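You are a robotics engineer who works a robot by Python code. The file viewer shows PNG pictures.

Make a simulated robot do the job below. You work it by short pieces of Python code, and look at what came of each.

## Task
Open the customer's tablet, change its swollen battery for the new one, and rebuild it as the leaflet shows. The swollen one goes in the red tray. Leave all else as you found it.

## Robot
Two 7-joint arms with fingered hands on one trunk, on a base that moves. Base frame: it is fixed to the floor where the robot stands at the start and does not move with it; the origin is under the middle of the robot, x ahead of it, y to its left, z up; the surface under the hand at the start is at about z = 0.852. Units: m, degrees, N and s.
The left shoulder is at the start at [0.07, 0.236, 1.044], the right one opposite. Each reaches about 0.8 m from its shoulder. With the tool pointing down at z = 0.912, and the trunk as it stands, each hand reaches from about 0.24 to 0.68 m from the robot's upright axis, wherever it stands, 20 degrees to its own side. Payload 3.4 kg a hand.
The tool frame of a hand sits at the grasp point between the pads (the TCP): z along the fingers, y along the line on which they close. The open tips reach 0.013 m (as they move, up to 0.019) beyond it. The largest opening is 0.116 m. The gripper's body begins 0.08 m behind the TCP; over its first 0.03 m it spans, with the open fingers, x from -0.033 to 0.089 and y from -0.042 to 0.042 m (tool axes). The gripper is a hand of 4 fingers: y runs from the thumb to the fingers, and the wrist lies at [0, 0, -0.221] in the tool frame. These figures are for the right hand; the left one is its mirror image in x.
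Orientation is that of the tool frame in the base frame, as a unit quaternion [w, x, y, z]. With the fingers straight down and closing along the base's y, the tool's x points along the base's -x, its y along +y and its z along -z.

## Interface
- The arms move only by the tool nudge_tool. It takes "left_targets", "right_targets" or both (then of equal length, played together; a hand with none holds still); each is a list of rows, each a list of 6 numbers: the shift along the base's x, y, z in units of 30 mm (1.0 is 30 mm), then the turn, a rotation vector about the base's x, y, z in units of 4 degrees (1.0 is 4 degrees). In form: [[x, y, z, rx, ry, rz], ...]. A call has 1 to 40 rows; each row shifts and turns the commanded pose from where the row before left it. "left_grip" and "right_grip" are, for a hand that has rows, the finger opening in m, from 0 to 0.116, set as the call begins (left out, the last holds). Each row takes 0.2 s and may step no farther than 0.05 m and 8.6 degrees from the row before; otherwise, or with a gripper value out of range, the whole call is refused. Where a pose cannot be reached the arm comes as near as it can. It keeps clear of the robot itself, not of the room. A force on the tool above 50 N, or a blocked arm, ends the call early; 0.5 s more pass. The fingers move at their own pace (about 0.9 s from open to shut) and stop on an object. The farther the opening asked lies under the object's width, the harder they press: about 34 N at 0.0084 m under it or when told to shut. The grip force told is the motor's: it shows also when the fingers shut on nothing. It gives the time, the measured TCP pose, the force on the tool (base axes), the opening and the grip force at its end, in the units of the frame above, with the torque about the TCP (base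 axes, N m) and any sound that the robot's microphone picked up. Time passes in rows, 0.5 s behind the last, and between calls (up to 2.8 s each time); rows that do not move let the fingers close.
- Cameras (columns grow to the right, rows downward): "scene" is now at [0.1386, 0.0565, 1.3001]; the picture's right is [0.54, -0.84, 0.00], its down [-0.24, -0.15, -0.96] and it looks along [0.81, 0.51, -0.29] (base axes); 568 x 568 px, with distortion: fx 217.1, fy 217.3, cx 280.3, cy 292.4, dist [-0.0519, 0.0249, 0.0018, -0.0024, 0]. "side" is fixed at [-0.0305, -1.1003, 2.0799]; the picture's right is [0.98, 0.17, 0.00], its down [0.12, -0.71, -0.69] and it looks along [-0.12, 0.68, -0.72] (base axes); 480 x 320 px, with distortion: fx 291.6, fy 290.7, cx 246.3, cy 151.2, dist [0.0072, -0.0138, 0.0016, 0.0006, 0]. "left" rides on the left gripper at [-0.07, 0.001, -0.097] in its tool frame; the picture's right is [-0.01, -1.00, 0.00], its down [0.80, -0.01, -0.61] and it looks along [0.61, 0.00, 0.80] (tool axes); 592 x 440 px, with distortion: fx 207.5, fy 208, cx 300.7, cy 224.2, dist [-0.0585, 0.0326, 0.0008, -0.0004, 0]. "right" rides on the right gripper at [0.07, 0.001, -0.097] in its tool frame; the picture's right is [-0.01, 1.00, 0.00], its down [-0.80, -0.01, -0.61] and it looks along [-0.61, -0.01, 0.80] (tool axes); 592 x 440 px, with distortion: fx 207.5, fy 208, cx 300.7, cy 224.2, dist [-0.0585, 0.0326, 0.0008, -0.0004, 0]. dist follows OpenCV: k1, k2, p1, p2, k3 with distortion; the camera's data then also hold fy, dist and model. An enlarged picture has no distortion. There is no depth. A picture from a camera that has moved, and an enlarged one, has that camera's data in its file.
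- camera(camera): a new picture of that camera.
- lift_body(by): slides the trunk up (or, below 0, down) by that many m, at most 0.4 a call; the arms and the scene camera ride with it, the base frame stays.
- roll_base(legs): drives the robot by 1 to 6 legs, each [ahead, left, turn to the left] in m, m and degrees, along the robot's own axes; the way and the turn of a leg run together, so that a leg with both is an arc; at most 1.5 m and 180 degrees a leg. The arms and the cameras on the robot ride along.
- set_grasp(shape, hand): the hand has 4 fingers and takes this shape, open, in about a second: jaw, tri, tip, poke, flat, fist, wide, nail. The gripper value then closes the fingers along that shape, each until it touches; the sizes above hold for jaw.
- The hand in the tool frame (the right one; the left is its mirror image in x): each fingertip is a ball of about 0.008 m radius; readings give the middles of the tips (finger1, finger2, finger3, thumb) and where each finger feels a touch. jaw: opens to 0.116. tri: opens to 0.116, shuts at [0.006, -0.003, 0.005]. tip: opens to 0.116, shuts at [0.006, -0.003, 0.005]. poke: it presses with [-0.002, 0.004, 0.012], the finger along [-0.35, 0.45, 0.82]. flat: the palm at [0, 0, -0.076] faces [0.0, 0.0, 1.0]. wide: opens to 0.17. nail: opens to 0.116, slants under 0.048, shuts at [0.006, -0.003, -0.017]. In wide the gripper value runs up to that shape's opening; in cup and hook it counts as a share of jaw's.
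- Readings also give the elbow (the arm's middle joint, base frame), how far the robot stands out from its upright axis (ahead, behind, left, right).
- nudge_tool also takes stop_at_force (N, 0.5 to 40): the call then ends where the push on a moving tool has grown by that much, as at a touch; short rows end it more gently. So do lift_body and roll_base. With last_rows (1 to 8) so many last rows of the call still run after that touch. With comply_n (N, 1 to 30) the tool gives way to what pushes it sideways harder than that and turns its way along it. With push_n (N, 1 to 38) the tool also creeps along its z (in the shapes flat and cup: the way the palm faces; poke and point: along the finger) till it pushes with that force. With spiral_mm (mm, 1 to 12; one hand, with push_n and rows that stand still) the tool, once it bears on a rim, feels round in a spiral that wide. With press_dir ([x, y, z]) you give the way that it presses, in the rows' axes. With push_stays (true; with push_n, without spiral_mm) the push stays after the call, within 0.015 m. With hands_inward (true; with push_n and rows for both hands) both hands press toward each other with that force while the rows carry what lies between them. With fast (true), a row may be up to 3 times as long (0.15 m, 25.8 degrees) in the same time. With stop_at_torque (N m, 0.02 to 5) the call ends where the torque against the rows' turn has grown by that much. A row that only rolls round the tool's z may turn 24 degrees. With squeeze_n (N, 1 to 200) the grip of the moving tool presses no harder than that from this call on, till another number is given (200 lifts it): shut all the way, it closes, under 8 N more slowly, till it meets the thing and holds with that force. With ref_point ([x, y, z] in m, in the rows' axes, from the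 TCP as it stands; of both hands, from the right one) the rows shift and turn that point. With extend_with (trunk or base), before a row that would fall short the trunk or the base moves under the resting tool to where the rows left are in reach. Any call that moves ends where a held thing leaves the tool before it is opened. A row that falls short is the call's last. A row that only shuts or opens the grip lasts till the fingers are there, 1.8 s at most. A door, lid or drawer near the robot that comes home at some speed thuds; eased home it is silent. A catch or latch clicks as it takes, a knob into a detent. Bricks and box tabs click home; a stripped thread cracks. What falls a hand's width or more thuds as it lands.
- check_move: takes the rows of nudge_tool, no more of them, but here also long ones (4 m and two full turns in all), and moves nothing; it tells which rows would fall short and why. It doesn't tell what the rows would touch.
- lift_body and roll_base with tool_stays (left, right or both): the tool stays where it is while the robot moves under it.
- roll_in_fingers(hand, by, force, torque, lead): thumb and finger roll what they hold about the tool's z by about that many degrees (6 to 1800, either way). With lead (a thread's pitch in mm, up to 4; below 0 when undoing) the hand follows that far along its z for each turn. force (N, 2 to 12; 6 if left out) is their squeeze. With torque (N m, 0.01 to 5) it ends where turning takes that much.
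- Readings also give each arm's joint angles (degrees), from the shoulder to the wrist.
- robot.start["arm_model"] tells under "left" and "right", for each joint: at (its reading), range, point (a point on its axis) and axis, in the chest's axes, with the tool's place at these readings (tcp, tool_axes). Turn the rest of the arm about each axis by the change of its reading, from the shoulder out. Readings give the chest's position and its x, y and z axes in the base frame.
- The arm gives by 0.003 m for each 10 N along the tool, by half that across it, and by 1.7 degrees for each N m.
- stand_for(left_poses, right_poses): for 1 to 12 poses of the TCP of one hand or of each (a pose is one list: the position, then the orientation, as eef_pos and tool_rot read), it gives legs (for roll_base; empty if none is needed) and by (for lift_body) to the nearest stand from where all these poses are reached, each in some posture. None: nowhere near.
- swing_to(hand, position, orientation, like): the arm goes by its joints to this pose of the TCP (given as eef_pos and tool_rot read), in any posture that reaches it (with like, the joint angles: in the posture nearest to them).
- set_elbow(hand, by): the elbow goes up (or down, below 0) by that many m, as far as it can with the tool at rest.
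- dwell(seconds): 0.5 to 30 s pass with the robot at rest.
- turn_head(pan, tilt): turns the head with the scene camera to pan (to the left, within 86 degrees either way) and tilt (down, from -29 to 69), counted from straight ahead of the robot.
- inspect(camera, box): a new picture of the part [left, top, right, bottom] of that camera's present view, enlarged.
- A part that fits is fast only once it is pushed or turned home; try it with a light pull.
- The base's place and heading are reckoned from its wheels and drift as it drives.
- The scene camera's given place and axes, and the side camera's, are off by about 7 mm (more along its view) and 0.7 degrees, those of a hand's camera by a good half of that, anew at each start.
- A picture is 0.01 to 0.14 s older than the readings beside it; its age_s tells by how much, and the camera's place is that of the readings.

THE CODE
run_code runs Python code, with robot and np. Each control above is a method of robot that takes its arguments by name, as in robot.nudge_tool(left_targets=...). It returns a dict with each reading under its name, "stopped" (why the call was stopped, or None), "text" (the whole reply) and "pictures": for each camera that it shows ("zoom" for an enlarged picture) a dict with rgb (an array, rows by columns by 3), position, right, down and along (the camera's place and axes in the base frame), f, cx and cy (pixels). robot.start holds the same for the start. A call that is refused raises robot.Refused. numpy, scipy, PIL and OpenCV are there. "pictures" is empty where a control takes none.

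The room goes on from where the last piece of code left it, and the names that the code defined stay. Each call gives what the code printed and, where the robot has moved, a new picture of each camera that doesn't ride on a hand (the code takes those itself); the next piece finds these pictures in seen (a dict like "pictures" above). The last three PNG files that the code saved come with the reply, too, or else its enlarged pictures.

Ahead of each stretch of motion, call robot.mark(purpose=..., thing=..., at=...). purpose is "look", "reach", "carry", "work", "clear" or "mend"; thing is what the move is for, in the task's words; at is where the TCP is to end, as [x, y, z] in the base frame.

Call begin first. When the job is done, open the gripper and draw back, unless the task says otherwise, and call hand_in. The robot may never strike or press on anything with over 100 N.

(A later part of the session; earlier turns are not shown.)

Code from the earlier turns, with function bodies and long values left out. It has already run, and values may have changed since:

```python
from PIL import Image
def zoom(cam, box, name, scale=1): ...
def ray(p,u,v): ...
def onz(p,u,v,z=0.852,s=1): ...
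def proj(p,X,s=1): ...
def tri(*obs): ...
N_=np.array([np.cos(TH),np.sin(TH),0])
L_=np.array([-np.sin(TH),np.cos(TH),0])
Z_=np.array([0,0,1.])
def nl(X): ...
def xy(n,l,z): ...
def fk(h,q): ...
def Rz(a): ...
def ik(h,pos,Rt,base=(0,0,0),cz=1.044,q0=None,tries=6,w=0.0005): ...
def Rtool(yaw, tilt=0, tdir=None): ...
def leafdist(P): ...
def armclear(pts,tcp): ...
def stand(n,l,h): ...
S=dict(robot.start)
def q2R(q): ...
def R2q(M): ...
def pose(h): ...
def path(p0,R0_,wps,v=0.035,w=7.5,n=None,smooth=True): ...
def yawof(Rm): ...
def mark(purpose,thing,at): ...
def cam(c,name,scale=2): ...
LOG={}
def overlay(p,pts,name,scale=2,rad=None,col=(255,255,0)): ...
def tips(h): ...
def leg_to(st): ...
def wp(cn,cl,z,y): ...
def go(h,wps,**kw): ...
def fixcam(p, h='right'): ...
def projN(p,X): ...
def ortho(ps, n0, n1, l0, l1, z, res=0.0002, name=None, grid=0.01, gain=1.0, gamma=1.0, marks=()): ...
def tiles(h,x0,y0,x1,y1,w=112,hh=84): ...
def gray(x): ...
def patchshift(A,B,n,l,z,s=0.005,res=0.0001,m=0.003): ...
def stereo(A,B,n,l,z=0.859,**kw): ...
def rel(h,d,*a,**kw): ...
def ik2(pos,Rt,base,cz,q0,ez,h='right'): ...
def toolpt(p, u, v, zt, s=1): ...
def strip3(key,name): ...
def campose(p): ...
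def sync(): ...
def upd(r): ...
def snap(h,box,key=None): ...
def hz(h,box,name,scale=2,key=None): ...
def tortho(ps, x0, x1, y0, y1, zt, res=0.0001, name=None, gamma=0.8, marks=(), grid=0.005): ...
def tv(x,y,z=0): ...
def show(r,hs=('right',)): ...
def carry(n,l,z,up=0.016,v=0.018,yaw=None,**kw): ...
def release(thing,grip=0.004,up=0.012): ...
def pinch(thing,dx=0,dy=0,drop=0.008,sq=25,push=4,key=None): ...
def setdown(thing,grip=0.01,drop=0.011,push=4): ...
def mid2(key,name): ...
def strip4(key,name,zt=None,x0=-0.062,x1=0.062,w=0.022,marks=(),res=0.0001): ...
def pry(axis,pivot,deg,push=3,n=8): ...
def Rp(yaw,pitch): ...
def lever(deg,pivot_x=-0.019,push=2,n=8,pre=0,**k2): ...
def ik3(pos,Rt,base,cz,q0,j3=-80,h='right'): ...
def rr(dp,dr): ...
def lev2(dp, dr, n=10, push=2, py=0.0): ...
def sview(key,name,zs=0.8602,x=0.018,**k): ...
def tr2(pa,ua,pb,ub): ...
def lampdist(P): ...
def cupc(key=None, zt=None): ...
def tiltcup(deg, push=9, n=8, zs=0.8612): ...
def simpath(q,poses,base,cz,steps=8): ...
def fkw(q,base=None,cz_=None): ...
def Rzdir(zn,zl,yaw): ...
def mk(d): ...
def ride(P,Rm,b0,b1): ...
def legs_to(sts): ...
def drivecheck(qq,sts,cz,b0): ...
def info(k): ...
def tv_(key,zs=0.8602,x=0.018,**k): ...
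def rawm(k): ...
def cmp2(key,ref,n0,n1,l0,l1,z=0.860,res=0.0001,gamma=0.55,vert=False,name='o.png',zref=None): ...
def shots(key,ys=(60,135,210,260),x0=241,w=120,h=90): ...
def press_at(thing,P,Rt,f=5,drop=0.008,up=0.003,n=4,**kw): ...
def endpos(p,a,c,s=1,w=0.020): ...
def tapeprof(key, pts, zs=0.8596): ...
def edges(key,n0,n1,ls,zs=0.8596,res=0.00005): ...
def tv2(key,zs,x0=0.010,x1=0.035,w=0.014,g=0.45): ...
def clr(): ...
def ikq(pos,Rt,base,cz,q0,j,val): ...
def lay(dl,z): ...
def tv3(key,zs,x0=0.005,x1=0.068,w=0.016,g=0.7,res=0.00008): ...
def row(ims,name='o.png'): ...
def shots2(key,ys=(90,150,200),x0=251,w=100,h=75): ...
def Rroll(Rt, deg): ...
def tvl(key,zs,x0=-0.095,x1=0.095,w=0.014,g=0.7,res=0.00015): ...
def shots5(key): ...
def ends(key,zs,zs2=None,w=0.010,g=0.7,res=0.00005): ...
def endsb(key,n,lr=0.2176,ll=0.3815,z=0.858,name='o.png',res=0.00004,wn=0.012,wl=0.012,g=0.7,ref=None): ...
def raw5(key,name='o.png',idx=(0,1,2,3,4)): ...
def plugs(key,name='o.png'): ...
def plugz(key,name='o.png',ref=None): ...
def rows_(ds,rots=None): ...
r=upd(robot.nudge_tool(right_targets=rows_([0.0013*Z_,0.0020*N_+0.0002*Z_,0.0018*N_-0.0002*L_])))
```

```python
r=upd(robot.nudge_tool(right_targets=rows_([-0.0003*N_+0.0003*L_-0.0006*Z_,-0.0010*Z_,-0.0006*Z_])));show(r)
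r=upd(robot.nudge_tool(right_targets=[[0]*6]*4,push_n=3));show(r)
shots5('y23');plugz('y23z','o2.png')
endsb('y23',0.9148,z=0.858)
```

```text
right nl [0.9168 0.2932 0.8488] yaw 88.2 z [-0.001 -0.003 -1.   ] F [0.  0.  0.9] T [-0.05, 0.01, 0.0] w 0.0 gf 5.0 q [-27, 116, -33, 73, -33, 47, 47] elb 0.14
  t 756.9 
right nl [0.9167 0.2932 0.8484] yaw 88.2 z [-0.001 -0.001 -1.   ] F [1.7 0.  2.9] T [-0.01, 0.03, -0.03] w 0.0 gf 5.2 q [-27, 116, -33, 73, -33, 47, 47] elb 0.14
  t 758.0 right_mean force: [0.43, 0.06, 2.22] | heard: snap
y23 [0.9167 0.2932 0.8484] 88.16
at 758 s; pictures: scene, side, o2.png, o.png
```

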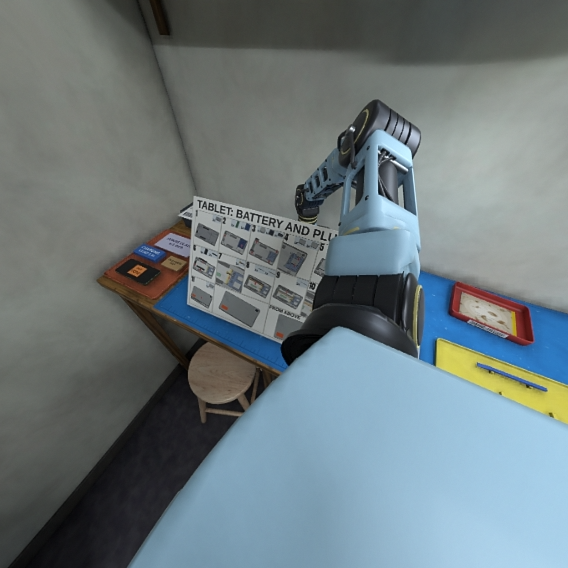

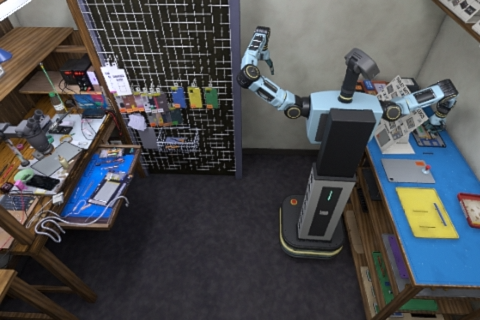

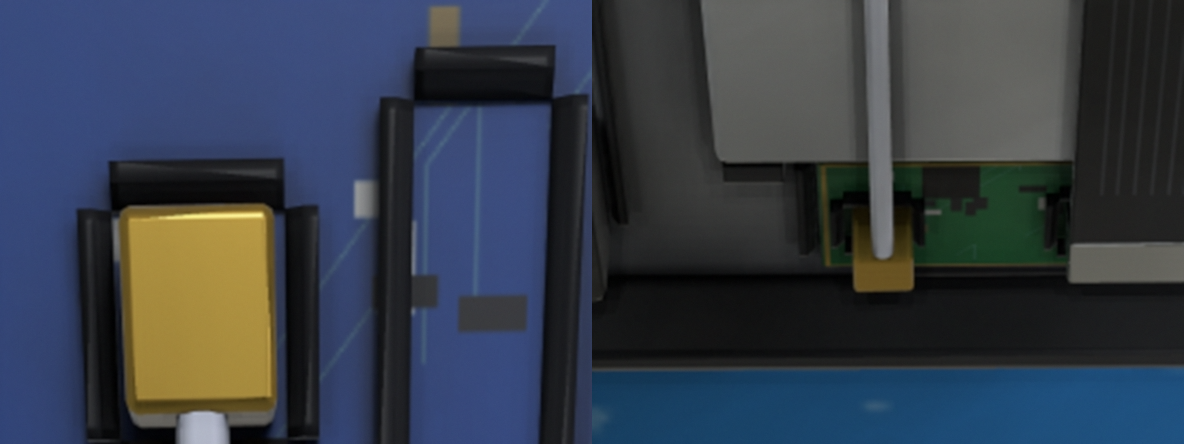

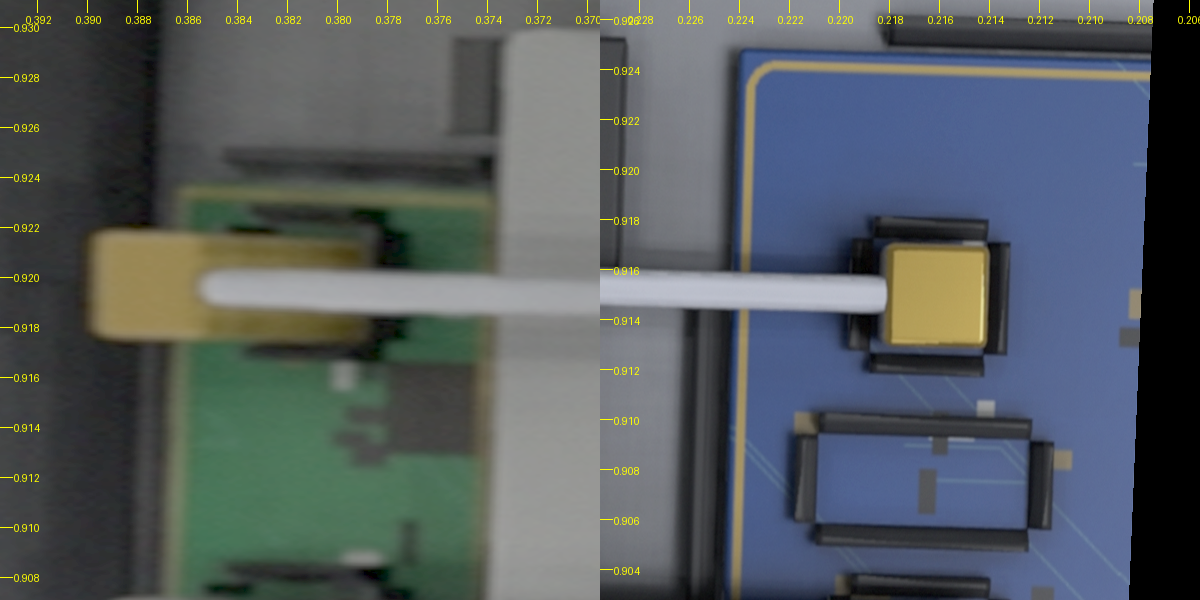

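```python
r=upd(robot.nudge_tool(right_targets=[[0]*6]*4,push_n=6));show(r)
r=rel('right',[0,0,0.0032],4,hold=3)
shots5('y24');plugz('y24z','o2.png')
def cropL(k): return Image.fromarray((255*(LOG[k][4]['rgb']/255)**0.6).astype(np.uint8)).crop((220,170,380,300)).resize((480,390),Image.LANCZOS)
row([cropL('x4'),cropL('y23'),cropL('y24')],'o.png')
```

```text
right nl [0.9163 0.2921 0.8498] yaw 88.2 z [ 0.001  0.    -1.   ] F [1.9 0.6 4.9] T [0.03, 0.0, -0.03] w 0.0 gf 5.0 q [-27, 115, -33, 73, -33, 47, 47] elb 0.14
  t 759.0 right_mean force: [1.91, -0.85, 4.62]
right nl [0.9163 0.2922 0.8502] yaw 88.2 z [-0.001  0.001 -1.   ] F [ 0.6 -1.5  0.5] T [-0.01, 0.0, -0.02] w 0.0 gf 5.3 q [-27, 116, -33, 73, -33, 47, 47] elb 0.14
  t 760.5 right_mean force: [0.7, -1.1, 0.83]
y24 [0.9163 0.2922 0.8502] 88.2
at 761 s; pictures: scene, side, o2.png, o.png
```

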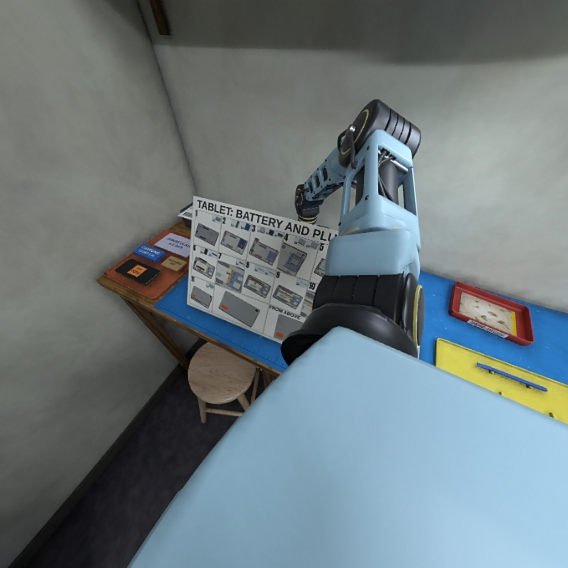

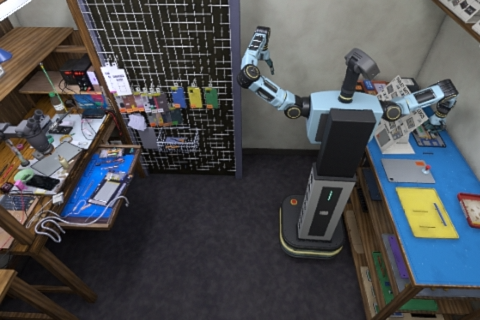

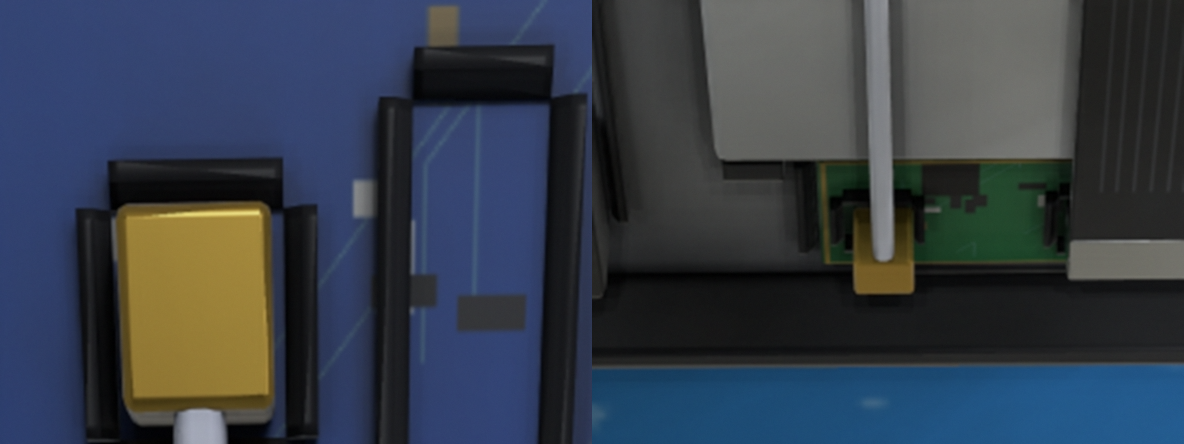

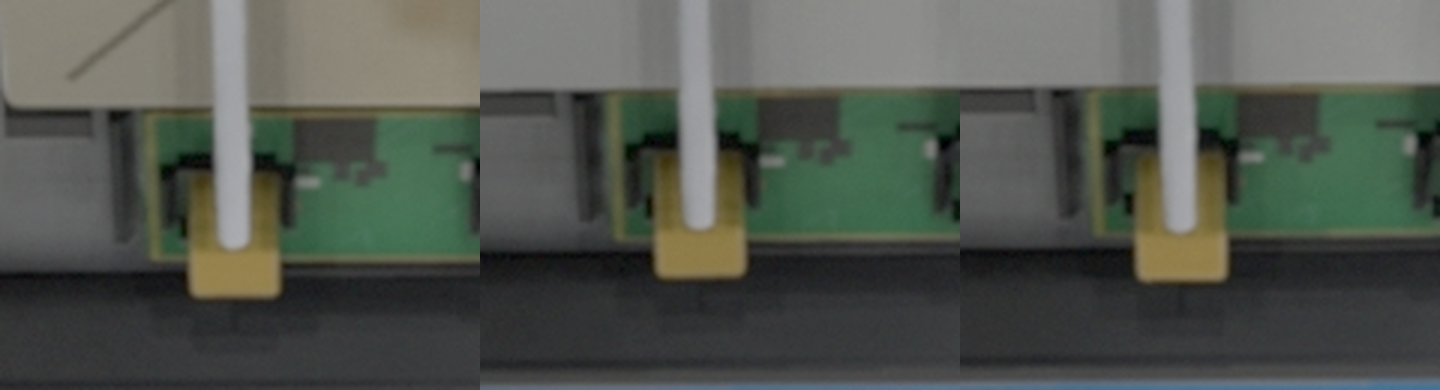

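```python
r=rel('right',[0,0,0.0015],2,hold=4)
shots5('y25');plugz('y25z','o2.png')
row([cropL('x4'),cropL('y24'),cropL('y25')],'o.png')
```

```text
right nl [0.9168 0.2939 0.8523] yaw 88.3 z [-0.001  0.001 -1.   ] F [-0.  -0.6  0.1] T [0.02, -0.02, -0.01] w 0.0 gf 4.6 q [-26, 116, -34, 73, -33, 47, 47] elb 0.15
  t 761.8 right_mean force: [0.18, 0.08, -0.32] | heard: pop
y25 [0.9168 0.2939 0.8523] 88.29
at 762 s; pictures: scene, side, o2.png, o.png
```

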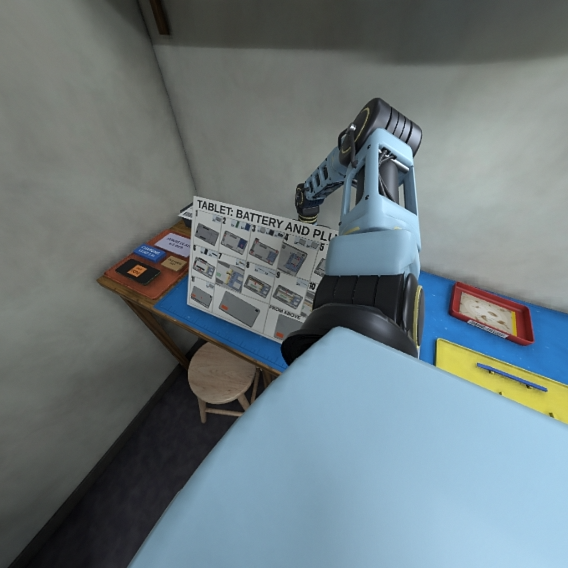

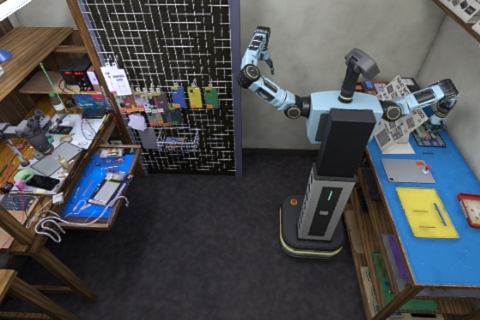

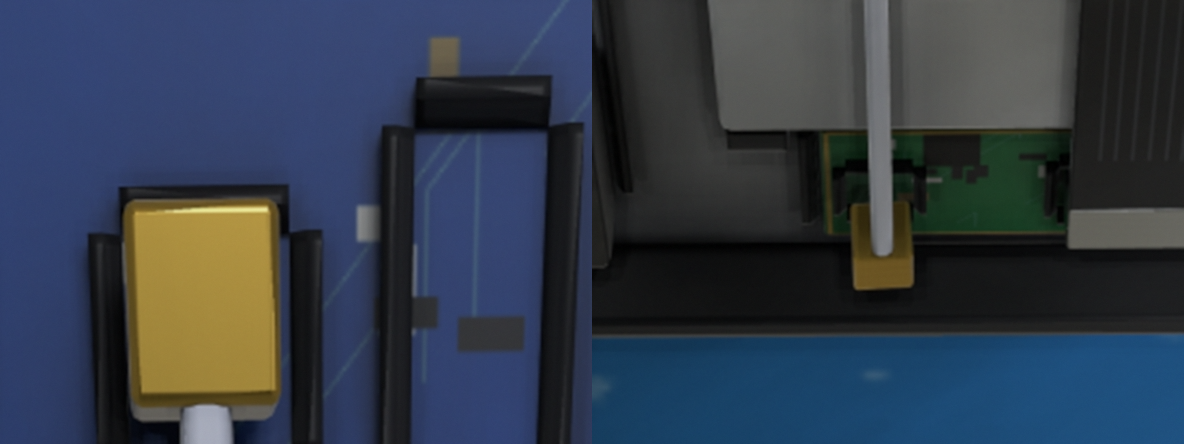

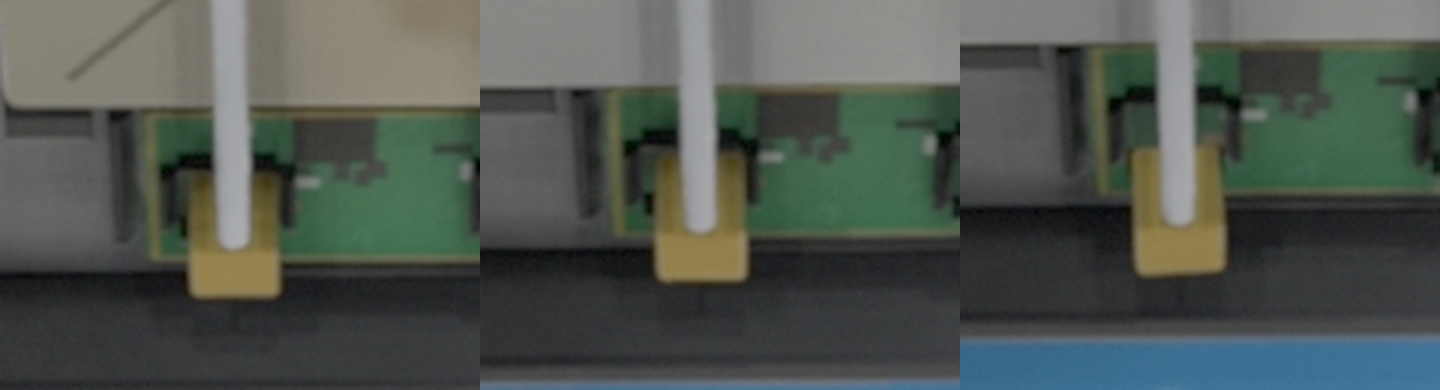

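```python
mark('work','coax cable',xy(0.9166,0.2935,0.8485))
r=upd(robot.nudge_tool(right_targets=rows_([0.0006*L_-0.0008*Z_,-0.0012*Z_,-0.0008*Z_])));show(r)
r=upd(robot.nudge_tool(right_targets=[[0]*6]*4,push_n=3));show(r)
shots5('y26');plugz('y26z','o2.png')
row([cropL('x4'),cropL('y23'),cropL('y26')],'o.png')
```

```text
right nl [0.9156 0.2929 0.8501] yaw 88.2 z [-0.003 -0.001 -1.   ] F [1.2 0.5 1.8] T [-0.05, -0.02, 0.02] w 0.0 gf 4.8 q [-27, 116, -33, 73, -33, 47, 47] elb 0.14
  t 762.8 
right nl [0.9164 0.2924 0.8486] yaw 88.2 z [ 0.  0. -1.] F [ 3.  -1.1  2.4] T [0.02, 0.05, -0.01] w 0.0 gf 5.5 q [-27, 116, -33, 73, -33, 47, 47] elb 0.14
  t 763.7 right_mean force: [1.64, -0.43, 1.95] | heard: snap
y26 [0.9164 0.2924 0.8486] 88.17
at 764 s; pictures: scene, side, o2.png, o.png
```

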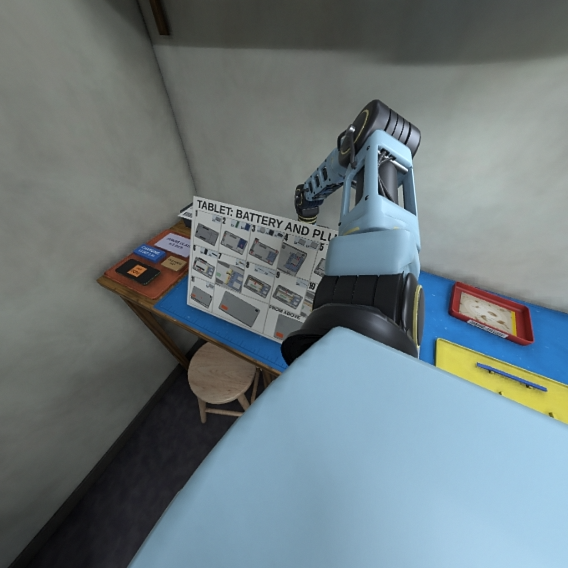

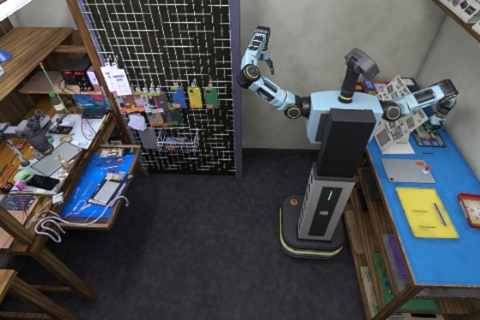

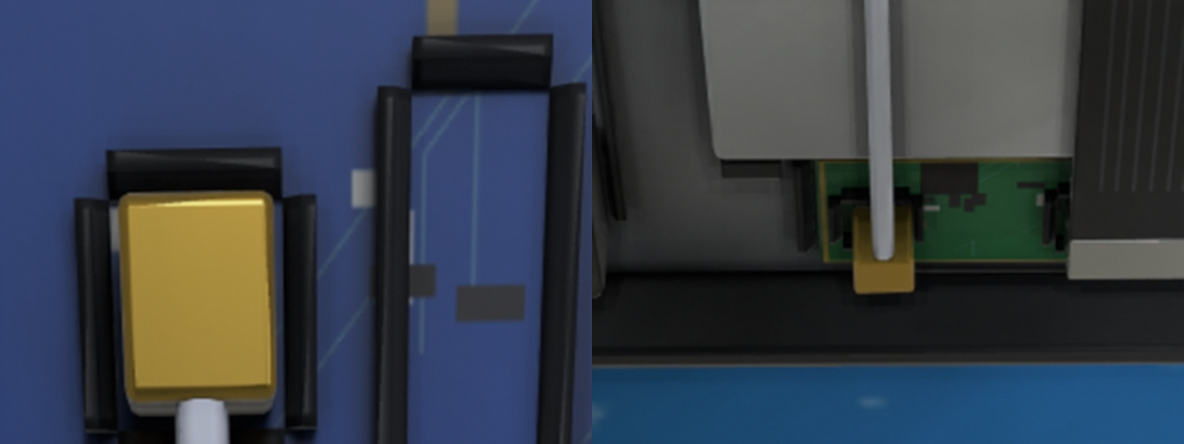

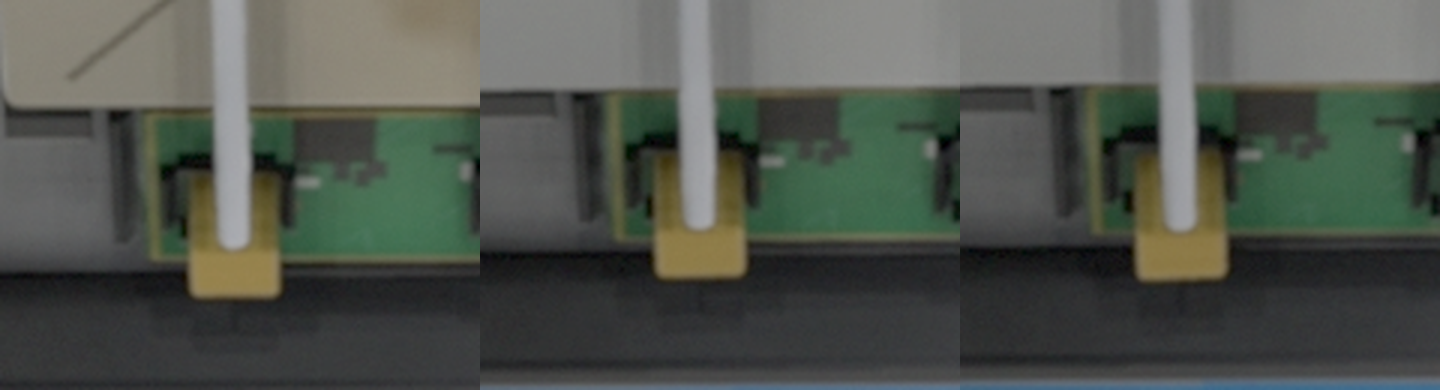

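```python
r=rel('right',0.0003*N_+0.0002*L_,2,push_n=5,hold=2)
P,Rm=pose('right')
mark('clear','coax cable',P+0.008*Z_)
r=upd(robot.nudge_tool(right_targets=[[0]*6]*4,push_n=2,right_grip=0.004));show(r)
shots5('y27');plugz('y27z','o2.png')
row([cropL('x4'),cropL('y26'),cropL('y27')],'o.png')
tvl('y27',0.8595,x0=-0.10).save('o3.png')
```

```text
right nl [0.9164 0.2925 0.8485] yaw 88.2 z [ 0.001  0.    -1.   ] F [ 3.3 -2.5  3.6] T [0.0, 0.01, 0.02] w 0.0 gf 4.7 q [-27, 115, -33, 73, -33, 47, 47] elb 0.14
  t 764.7 right_mean force: [2.55, -2.01, 4.31]
right nl [0.9162 0.2925 0.8486] yaw 88.2 z [-0.    -0.001 -1.   ] F [-1.2  0.   2. ] T [-0.03, -0.03, -0.02] w 0.0028 gf 0.0 q [-27, 116, -33, 73, -33, 47, 47] elb 0.14
  t 766.6 right_mean force: [-0.48, 0.06, 2.47] | right_touch: [-, -, -, [0.0165, -0.0054, -0.0101]]
y27 [0.9162 0.2925 0.8486] 88.24
at 767 s; pictures: scene, side, o2.png, o.png, o3.png
```

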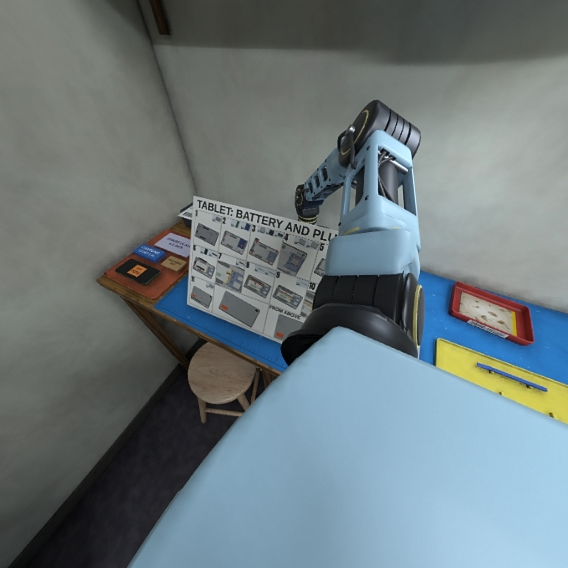

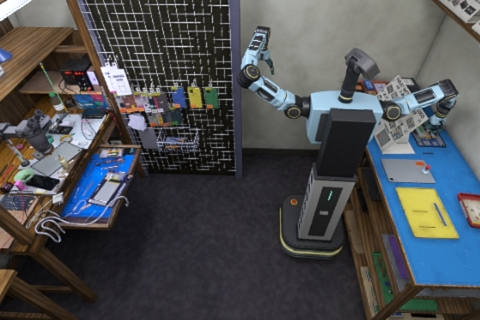

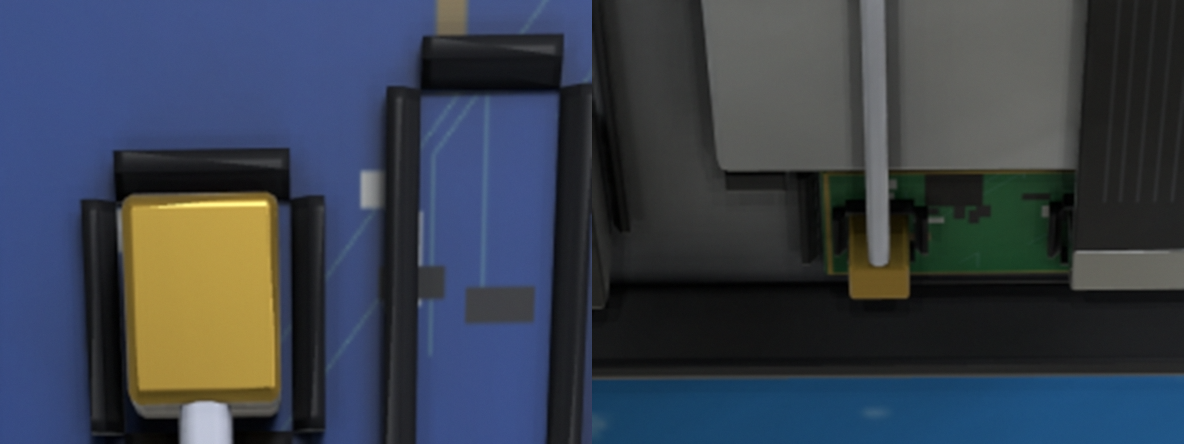

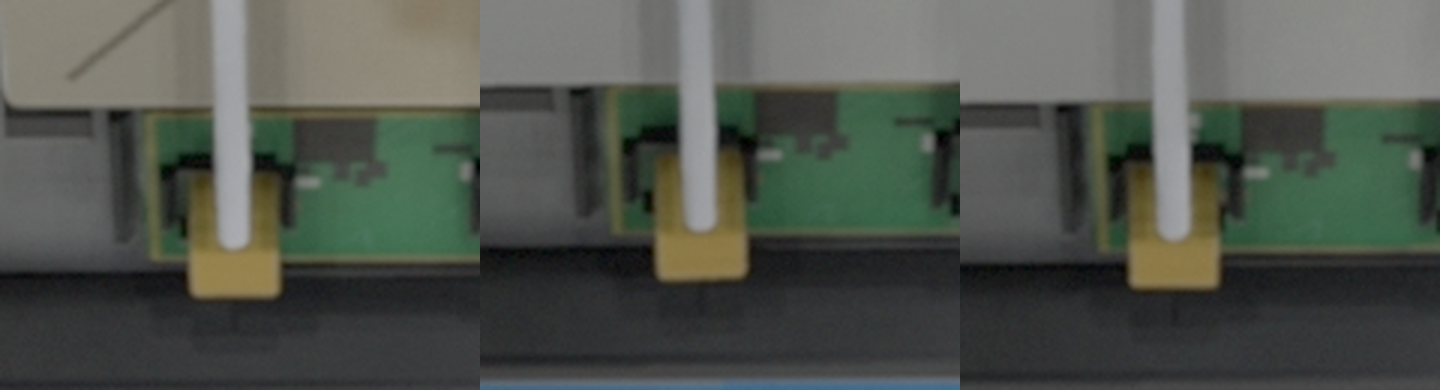

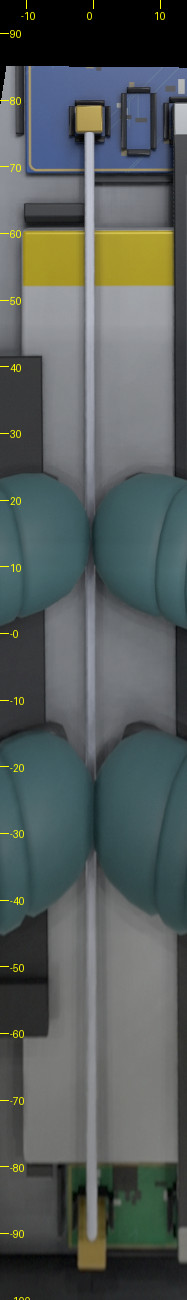

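```python
r=rel('right',[0,0,0.012],5)
shots5('y28');plugz('y28z','o2.png')
row([cropL('x2'),cropL('y28')],'o.png')
b=S['robot x, y, heading'];cz=S['chest position'][2];q=S['right_joint angles']
simpath(q,[(xy(0.90,0.26,0.88),Rtool(100)),(xy(0.84,0.12,0.88),Rtool(170)),(xy(0.826,0.098,0.858),Rtool(179)),(xy(0.826,0.098,0.843),Rtool(179)),(xy(0.8795,0.218,0.87),Rtool(178.5)),(xy(0.8795,0.218,0.848),Rtool(178.5))],b,cz)
def sv(k,zs,x0=-0.045,x1=0.055,w=0.016):
    p=LOG[k];p=p if isinstance(p,list) else [p];P,Rm=p[0]['pose'];return tortho(p,x0,x1,-w,w,(zs-P[2])/Rm[2,2],0.00015,None,gamma=0.7,grid=0.01)
row([sv(k,z) for k,z in (('b1',0.860),('b2',0.860),('b4',0.860),('b5',0.860),('b6',0.8675),('b8',0.8545),('b9',0.8545))],'o3.png')
```

```text
right nl [0.916  0.2937 0.8609] yaw 88.2 z [-0.001  0.    -1.   ] F [ 0.4 -0.7  0. ] T [0.01, 0.01, 0.02] w 0.0044 gf 0.1 q [-25, 117, -35, 74, -33, 47, 47] elb 0.15
  t 768.0 
y28 [0.916  0.2937 0.8609] 88.23
   [0.9  0.26 0.88] yaw 100 err 0.000 [-12. 123. -49.  86. -33.  44.  35.] clr 0.124 lamp 0.186 elbow [0.73 0.11 1.3 ]
   [0.84 0.12 0.88] yaw 170 err 0.000 [ 21. 136. -84. 113. -49.  34. -35.] clr 0.101 lamp 0.167 elbow [0.69 0.   1.34]
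   [0.826 0.098 0.858] yaw 179 err 0.000 [ 23. 135. -90. 116. -53.  29. -43.] clr 0.087 lamp 0.170 elbow [ 0.7  -0.    1.34]
   [0.826 0.098 0.843] yaw 179 err 0.000 [ 22. 132. -91. 115. -54.  27. -42.] clr 0.084 lamp 0.173 elbow [0.7  0.   1.33]
   [0.88  0.218 0.87 ] yaw 178 err 0.000 [ 16. 120. -66.  96. -54.  46. -32.] clr 0.088 lamp 0.175 elbow [0.73 0.04 1.29]
   [0.88  0.218 0.848] yaw 178 err 0.000 [ 14. 117. -67.  94. -56.  44. -32.] clr 0.112 lamp 0.194 elbow [0.74 0.05 1.28]
at 768 s; pictures: scene, side, o2.png, o.png, o3.png
```

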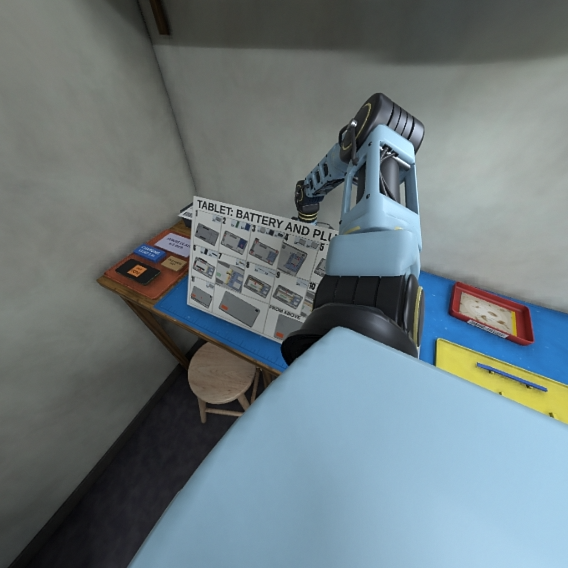

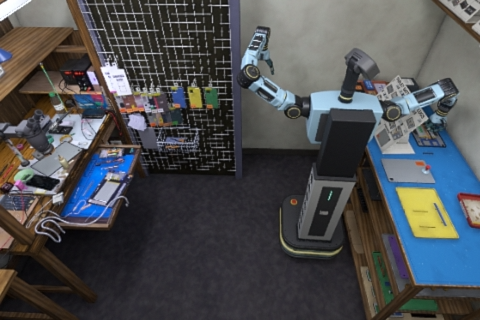

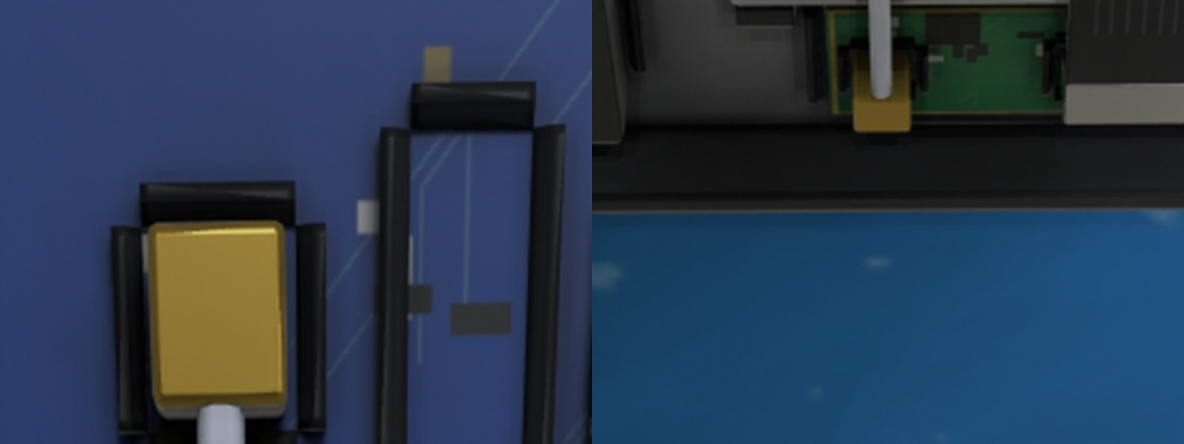

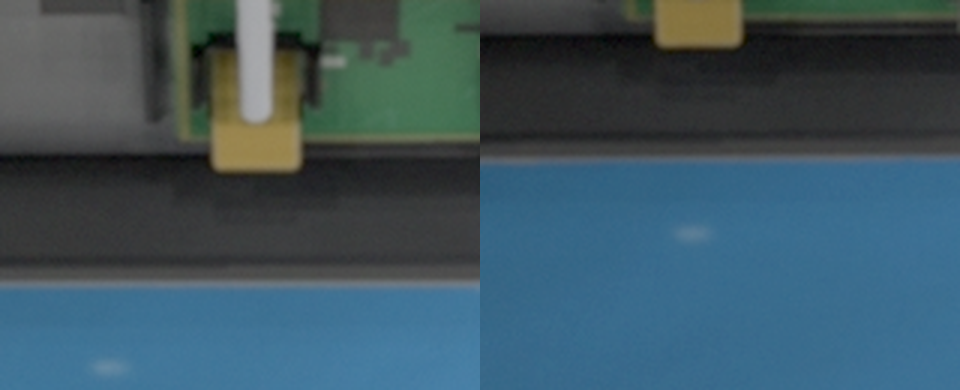

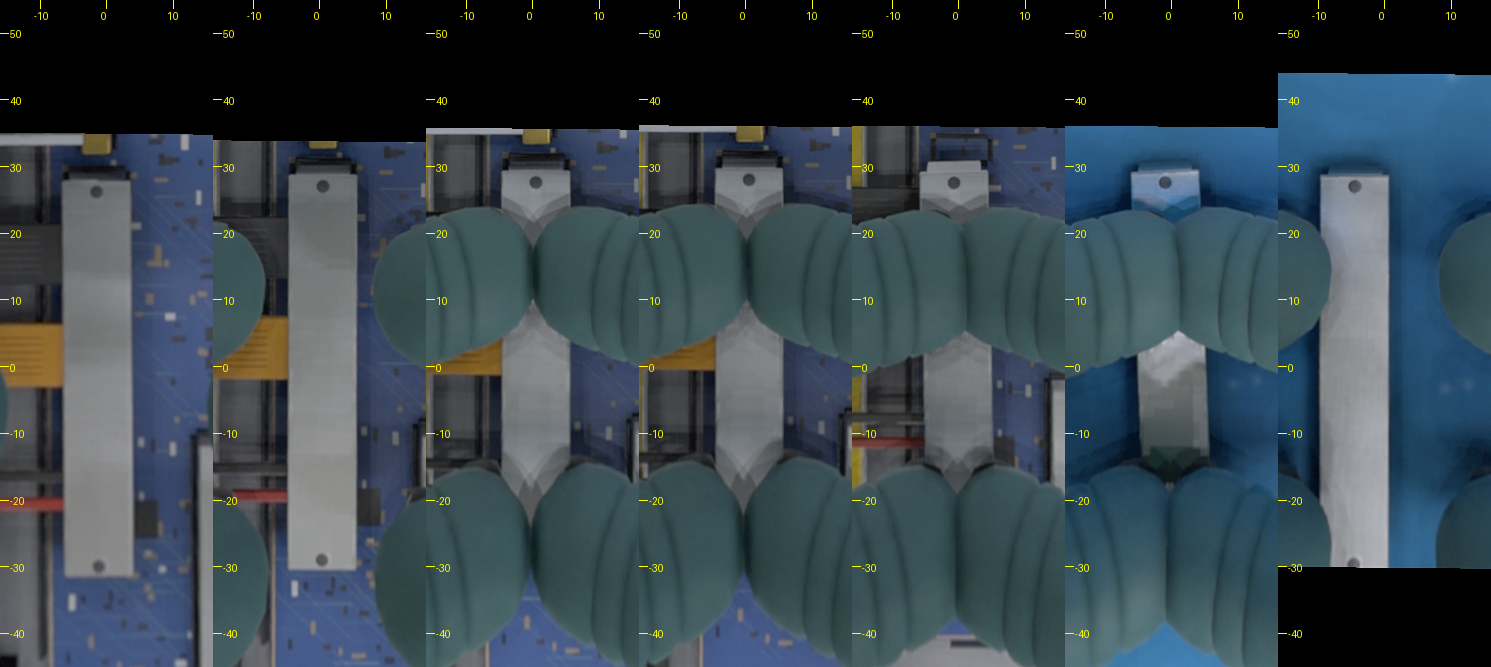

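```python
wps=[(xy(0.905,0.27,0.878),Rtool(98)),(xy(0.835,0.112,0.878),Rtool(174)),(xy(0.826,0.0995,0.857),Rtool(179))]
rows=path(*pose('right'),wps);print(robot.check_move(right_targets=rows)['text'])
mark('reach','bracket',xy(0.826,0.0995,0.846))
r=go('right',wps,grip=0.014,hold=1);print(clr())
shots('z1',(100,165,230),241,120,90)
row([sv('z1',0.8545),sv('b9',0.8545),sv('b2',0.860)],'o.png')
```

```text
every row is in reach
right fingertips at the last pose, as now bent (base frame): [[0.818, 0.227, 0.875], [0.781, 0.221, 0.874], [0.778, 0.241, 0.875], [0.815, 0.246, 0.874]]
right nl [0.8248 0.0984 0.8576] yaw 178.8 z [ 0.005  0.001 -1.   ] F [ 0.3 -0.  -0.1] T [0.04, -0.01, 0.0] w 0.0136 gf 0.0 q [22, 134, -90, 115, -52, 28, -43] elb 0.23
  t 771.5 
0.087
z1 [0.8248 0.0984 0.8576] 178.79
at 771 s; pictures: scene, side, o.png
```

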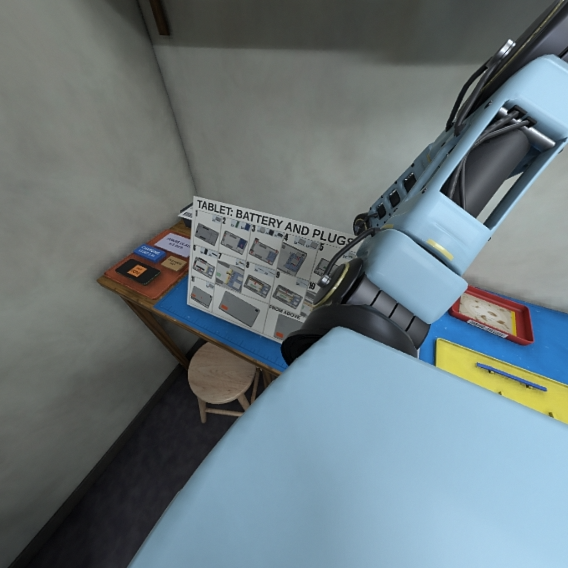

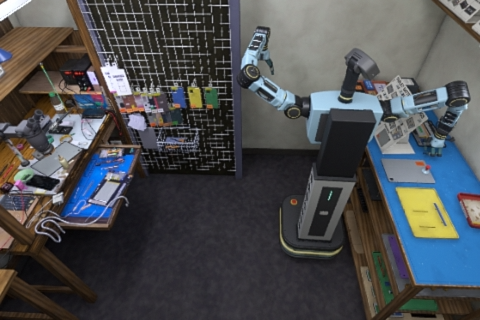

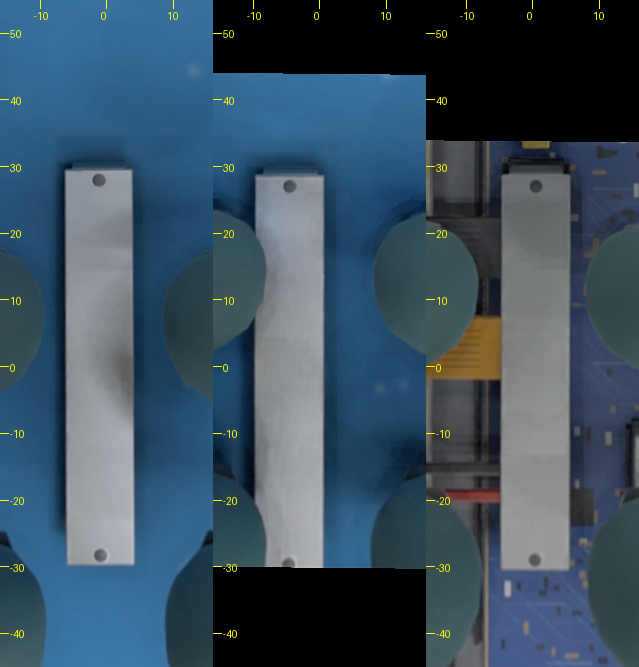

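```python
print(S['right_fingertips'])
P,Rm=pose('right')
r=go('right',[(P+tv(0,-0.001,-0.009),Rtool(178.9))],v=0.005)
r=rel('right',[0,0,-0.0035],3,stop_at_force=1.5)
r=upd(robot.nudge_tool(right_targets=[[0]*6]*4,right_grip=0.0,squeeze_n=7));show(r);print(S['right_fingertips'])
shots('z2',(100,165,230),241,120,90)
row([sv('z2',0.8545),sv('b8',0.8545)],'o.png')
```

```text
[[0.0194, 0.0154, -0.0181], [-0.0196, 0.0155, -0.0159], [-0.0195, -0.0145, -0.0172], [0.0196, -0.015, -0.0171]]
right nl [0.8256 0.1005 0.8489] yaw 178.8 z [-0.005 -0.003 -1.   ] F [ 0.1 -0.7 -0.9] T [0.0, 0.03, 0.0] w 0.0136 gf 0.1 q [22, 132, -90, 114, -52, 28, -42] elb 0.23
  t 772.3 
right nl [0.8246 0.1004 0.8467] yaw 178.8 z [-0.003 -0.004 -1.   ] F [-0.3  0.4  0.7] T [0.03, -0.01, 0.01] w 0.0136 gf 0.0 q [22, 132, -90, 114, -52, 28, -42] elb 0.22
  t 773.2 
right nl [0.8244 0.0999 0.8468] yaw 178.8 z [-0.002 -0.004 -1.   ] F [0.4 0.2 2.2] T [-0.03, 0.0, -0.01] w 0.0001 gf 7.3 q [22, 132, -90, 114, -52, 27, -42] elb 0.22
  t 774.7 right_mean force: [0.48, 0.1, 1.43] | right_touch: [[0.0213, 0.0051, -0.0102], [-0.0195, 0.0035, -0.0125], [-0.02, -0.0037, -0.0123], [0.0197, -0.0037, -0.01]]
[[0.0189, 0.007, -0.018], [-0.0191, 0.0069, -0.0187], [-0.0194, -0.007, -0.0183], [0.019, -0.0068, -0.0176]]
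z2 [0.8244 0.0999 0.8468] 178.82
at 775 s; pictures: scene, side, o.png
```

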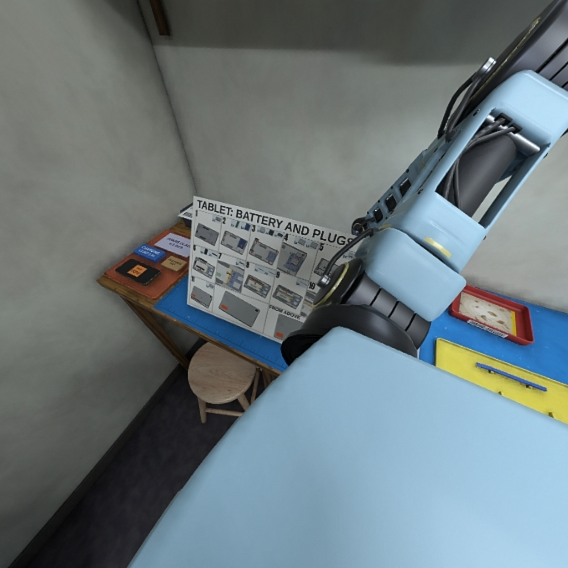

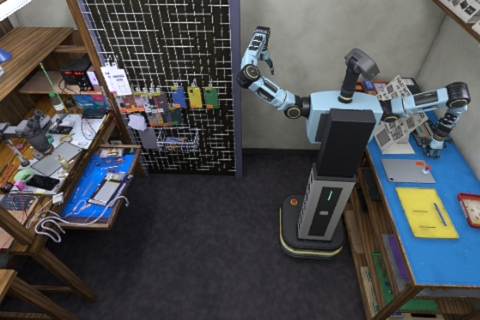

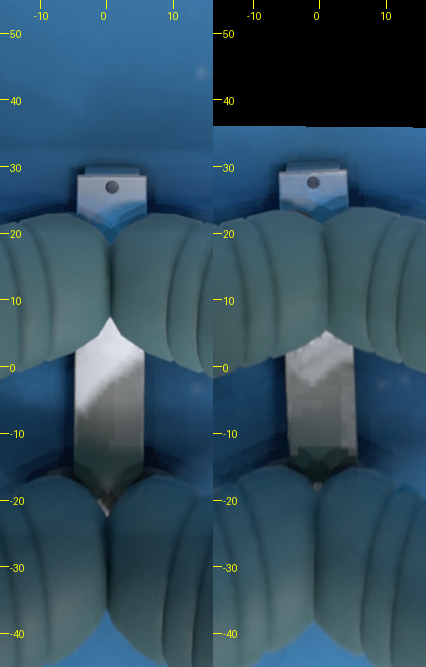

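```python
mark('carry','bracket',xy(0.8795,0.218,0.852))
r=rel('right',[0,0,0.012],4);print(S['right_fingertips'])
shots('z3',(100,165,230),241,120,90)
P,Rm=pose('right')
row([sv('z3',0.8545+P[2]-0.8468),sv('z2',0.8545)],'o.png')
row([Image.fromarray(p['rgb']) for p in LOG['z3']],'o2.png')
```

```text
right nl [0.825  0.099  0.8574] yaw 178.8 z [-0.004 -0.004 -1.   ] F [0.5 0.7 0.2] T [-0.01, -0.02, 0.0] w 0.0001 gf 7.2 q [22, 134, -90, 114, -52, 29, -43] elb 0.23
  t 775.9 right_touch: [[0.0203, 0.0045, -0.0123], [-0.0205, 0.0031, -0.012], [-0.0211, -0.0037, -0.0113], [0.0206, -0.0034, -0.0111]]
[[0.0189, 0.007, -0.018], [-0.0195, 0.0055, -0.0182], [-0.0194, -0.007, -0.0183], [0.0187, -0.0055, -0.0181]]
z3 [0.825  0.099  0.8574] 178.79
at 776 s; pictures: scene, side, o.png, o2.png
```

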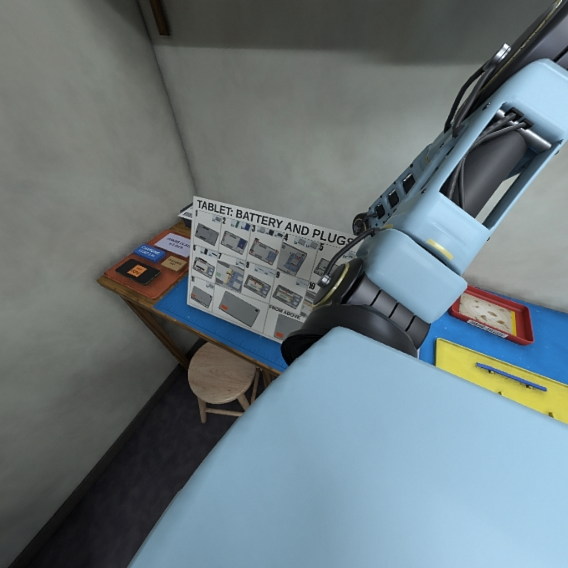

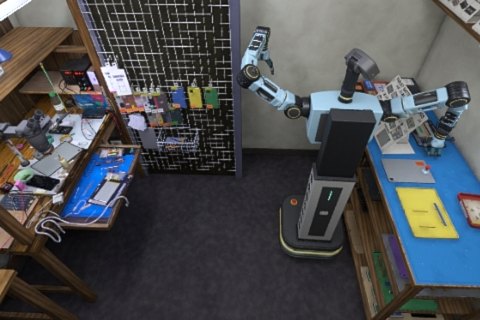

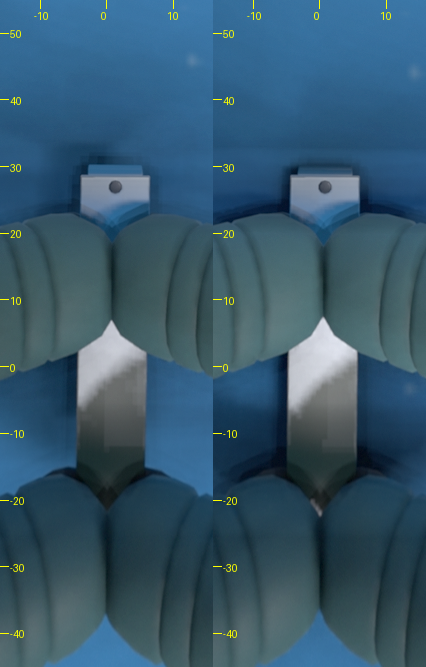

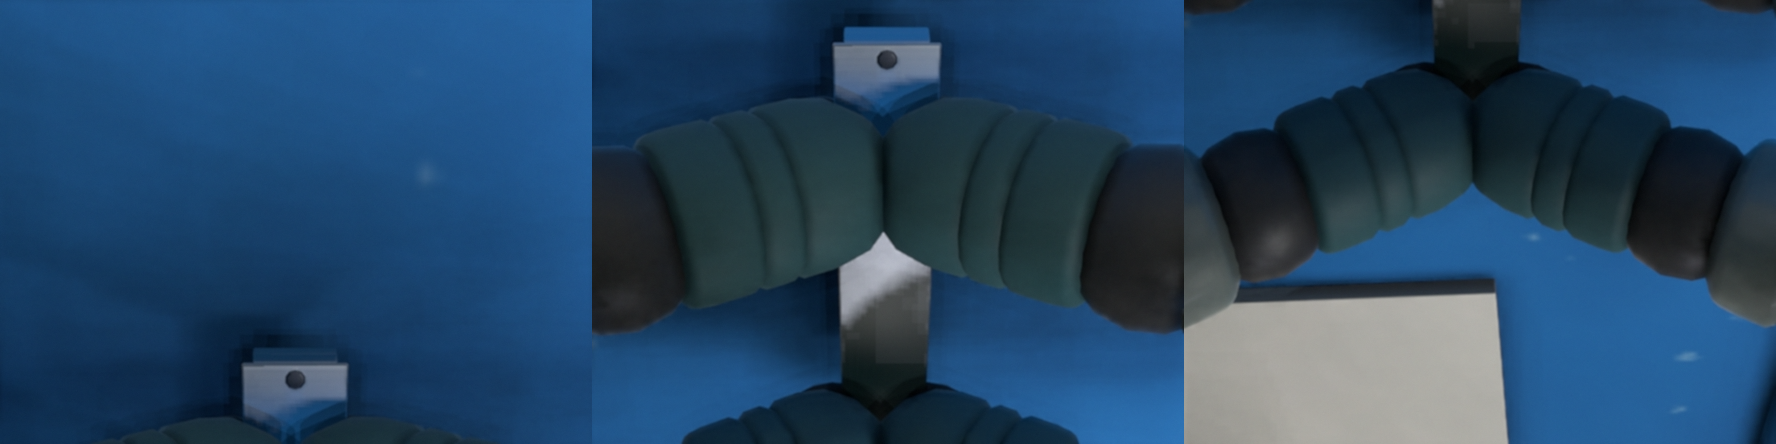

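```python
Rt=Rtool(179.45)
r=go('right',[(xy(0.829,0.105,0.872),Rtool(179)),(xy(0.877,0.210,0.872),Rt),(xy(0.8806,0.2182,0.859),Rt)],v=0.026,hold=1)
shots('z4',(100,165,230),241,120,90)
a=snap('right',[271,150,331,195],'z4z')
Image.fromarray(a['rgb']).resize((1184,888),Image.LANCZOS).save('o2.png')
P,Rm=pose('right')
row([sv('z4',0.8545+P[2]-0.8468),sv('z4',0.858),sv('b6',0.858),sv('b2',0.858)],'o.png')
```

```text
right nl [0.8792 0.2206 0.8577] yaw 179.3 z [-0.001  0.004 -1.   ] F [-0.5 -0.3  0.1] T [-0.04, 0.01, -0.03] w 0.0001 gf 7.4 q [14, 118, -66, 94, -53, 44, -34] elb 0.17
  t 777.8 right_touch: [-, -, [-0.0201, -0.0042, -0.0121], [0.021, -0.0033, -0.012]]
z4 [0.8792 0.2206 0.8577] 179.28
at 778 s; pictures: scene, side, o2.png, o.png
```

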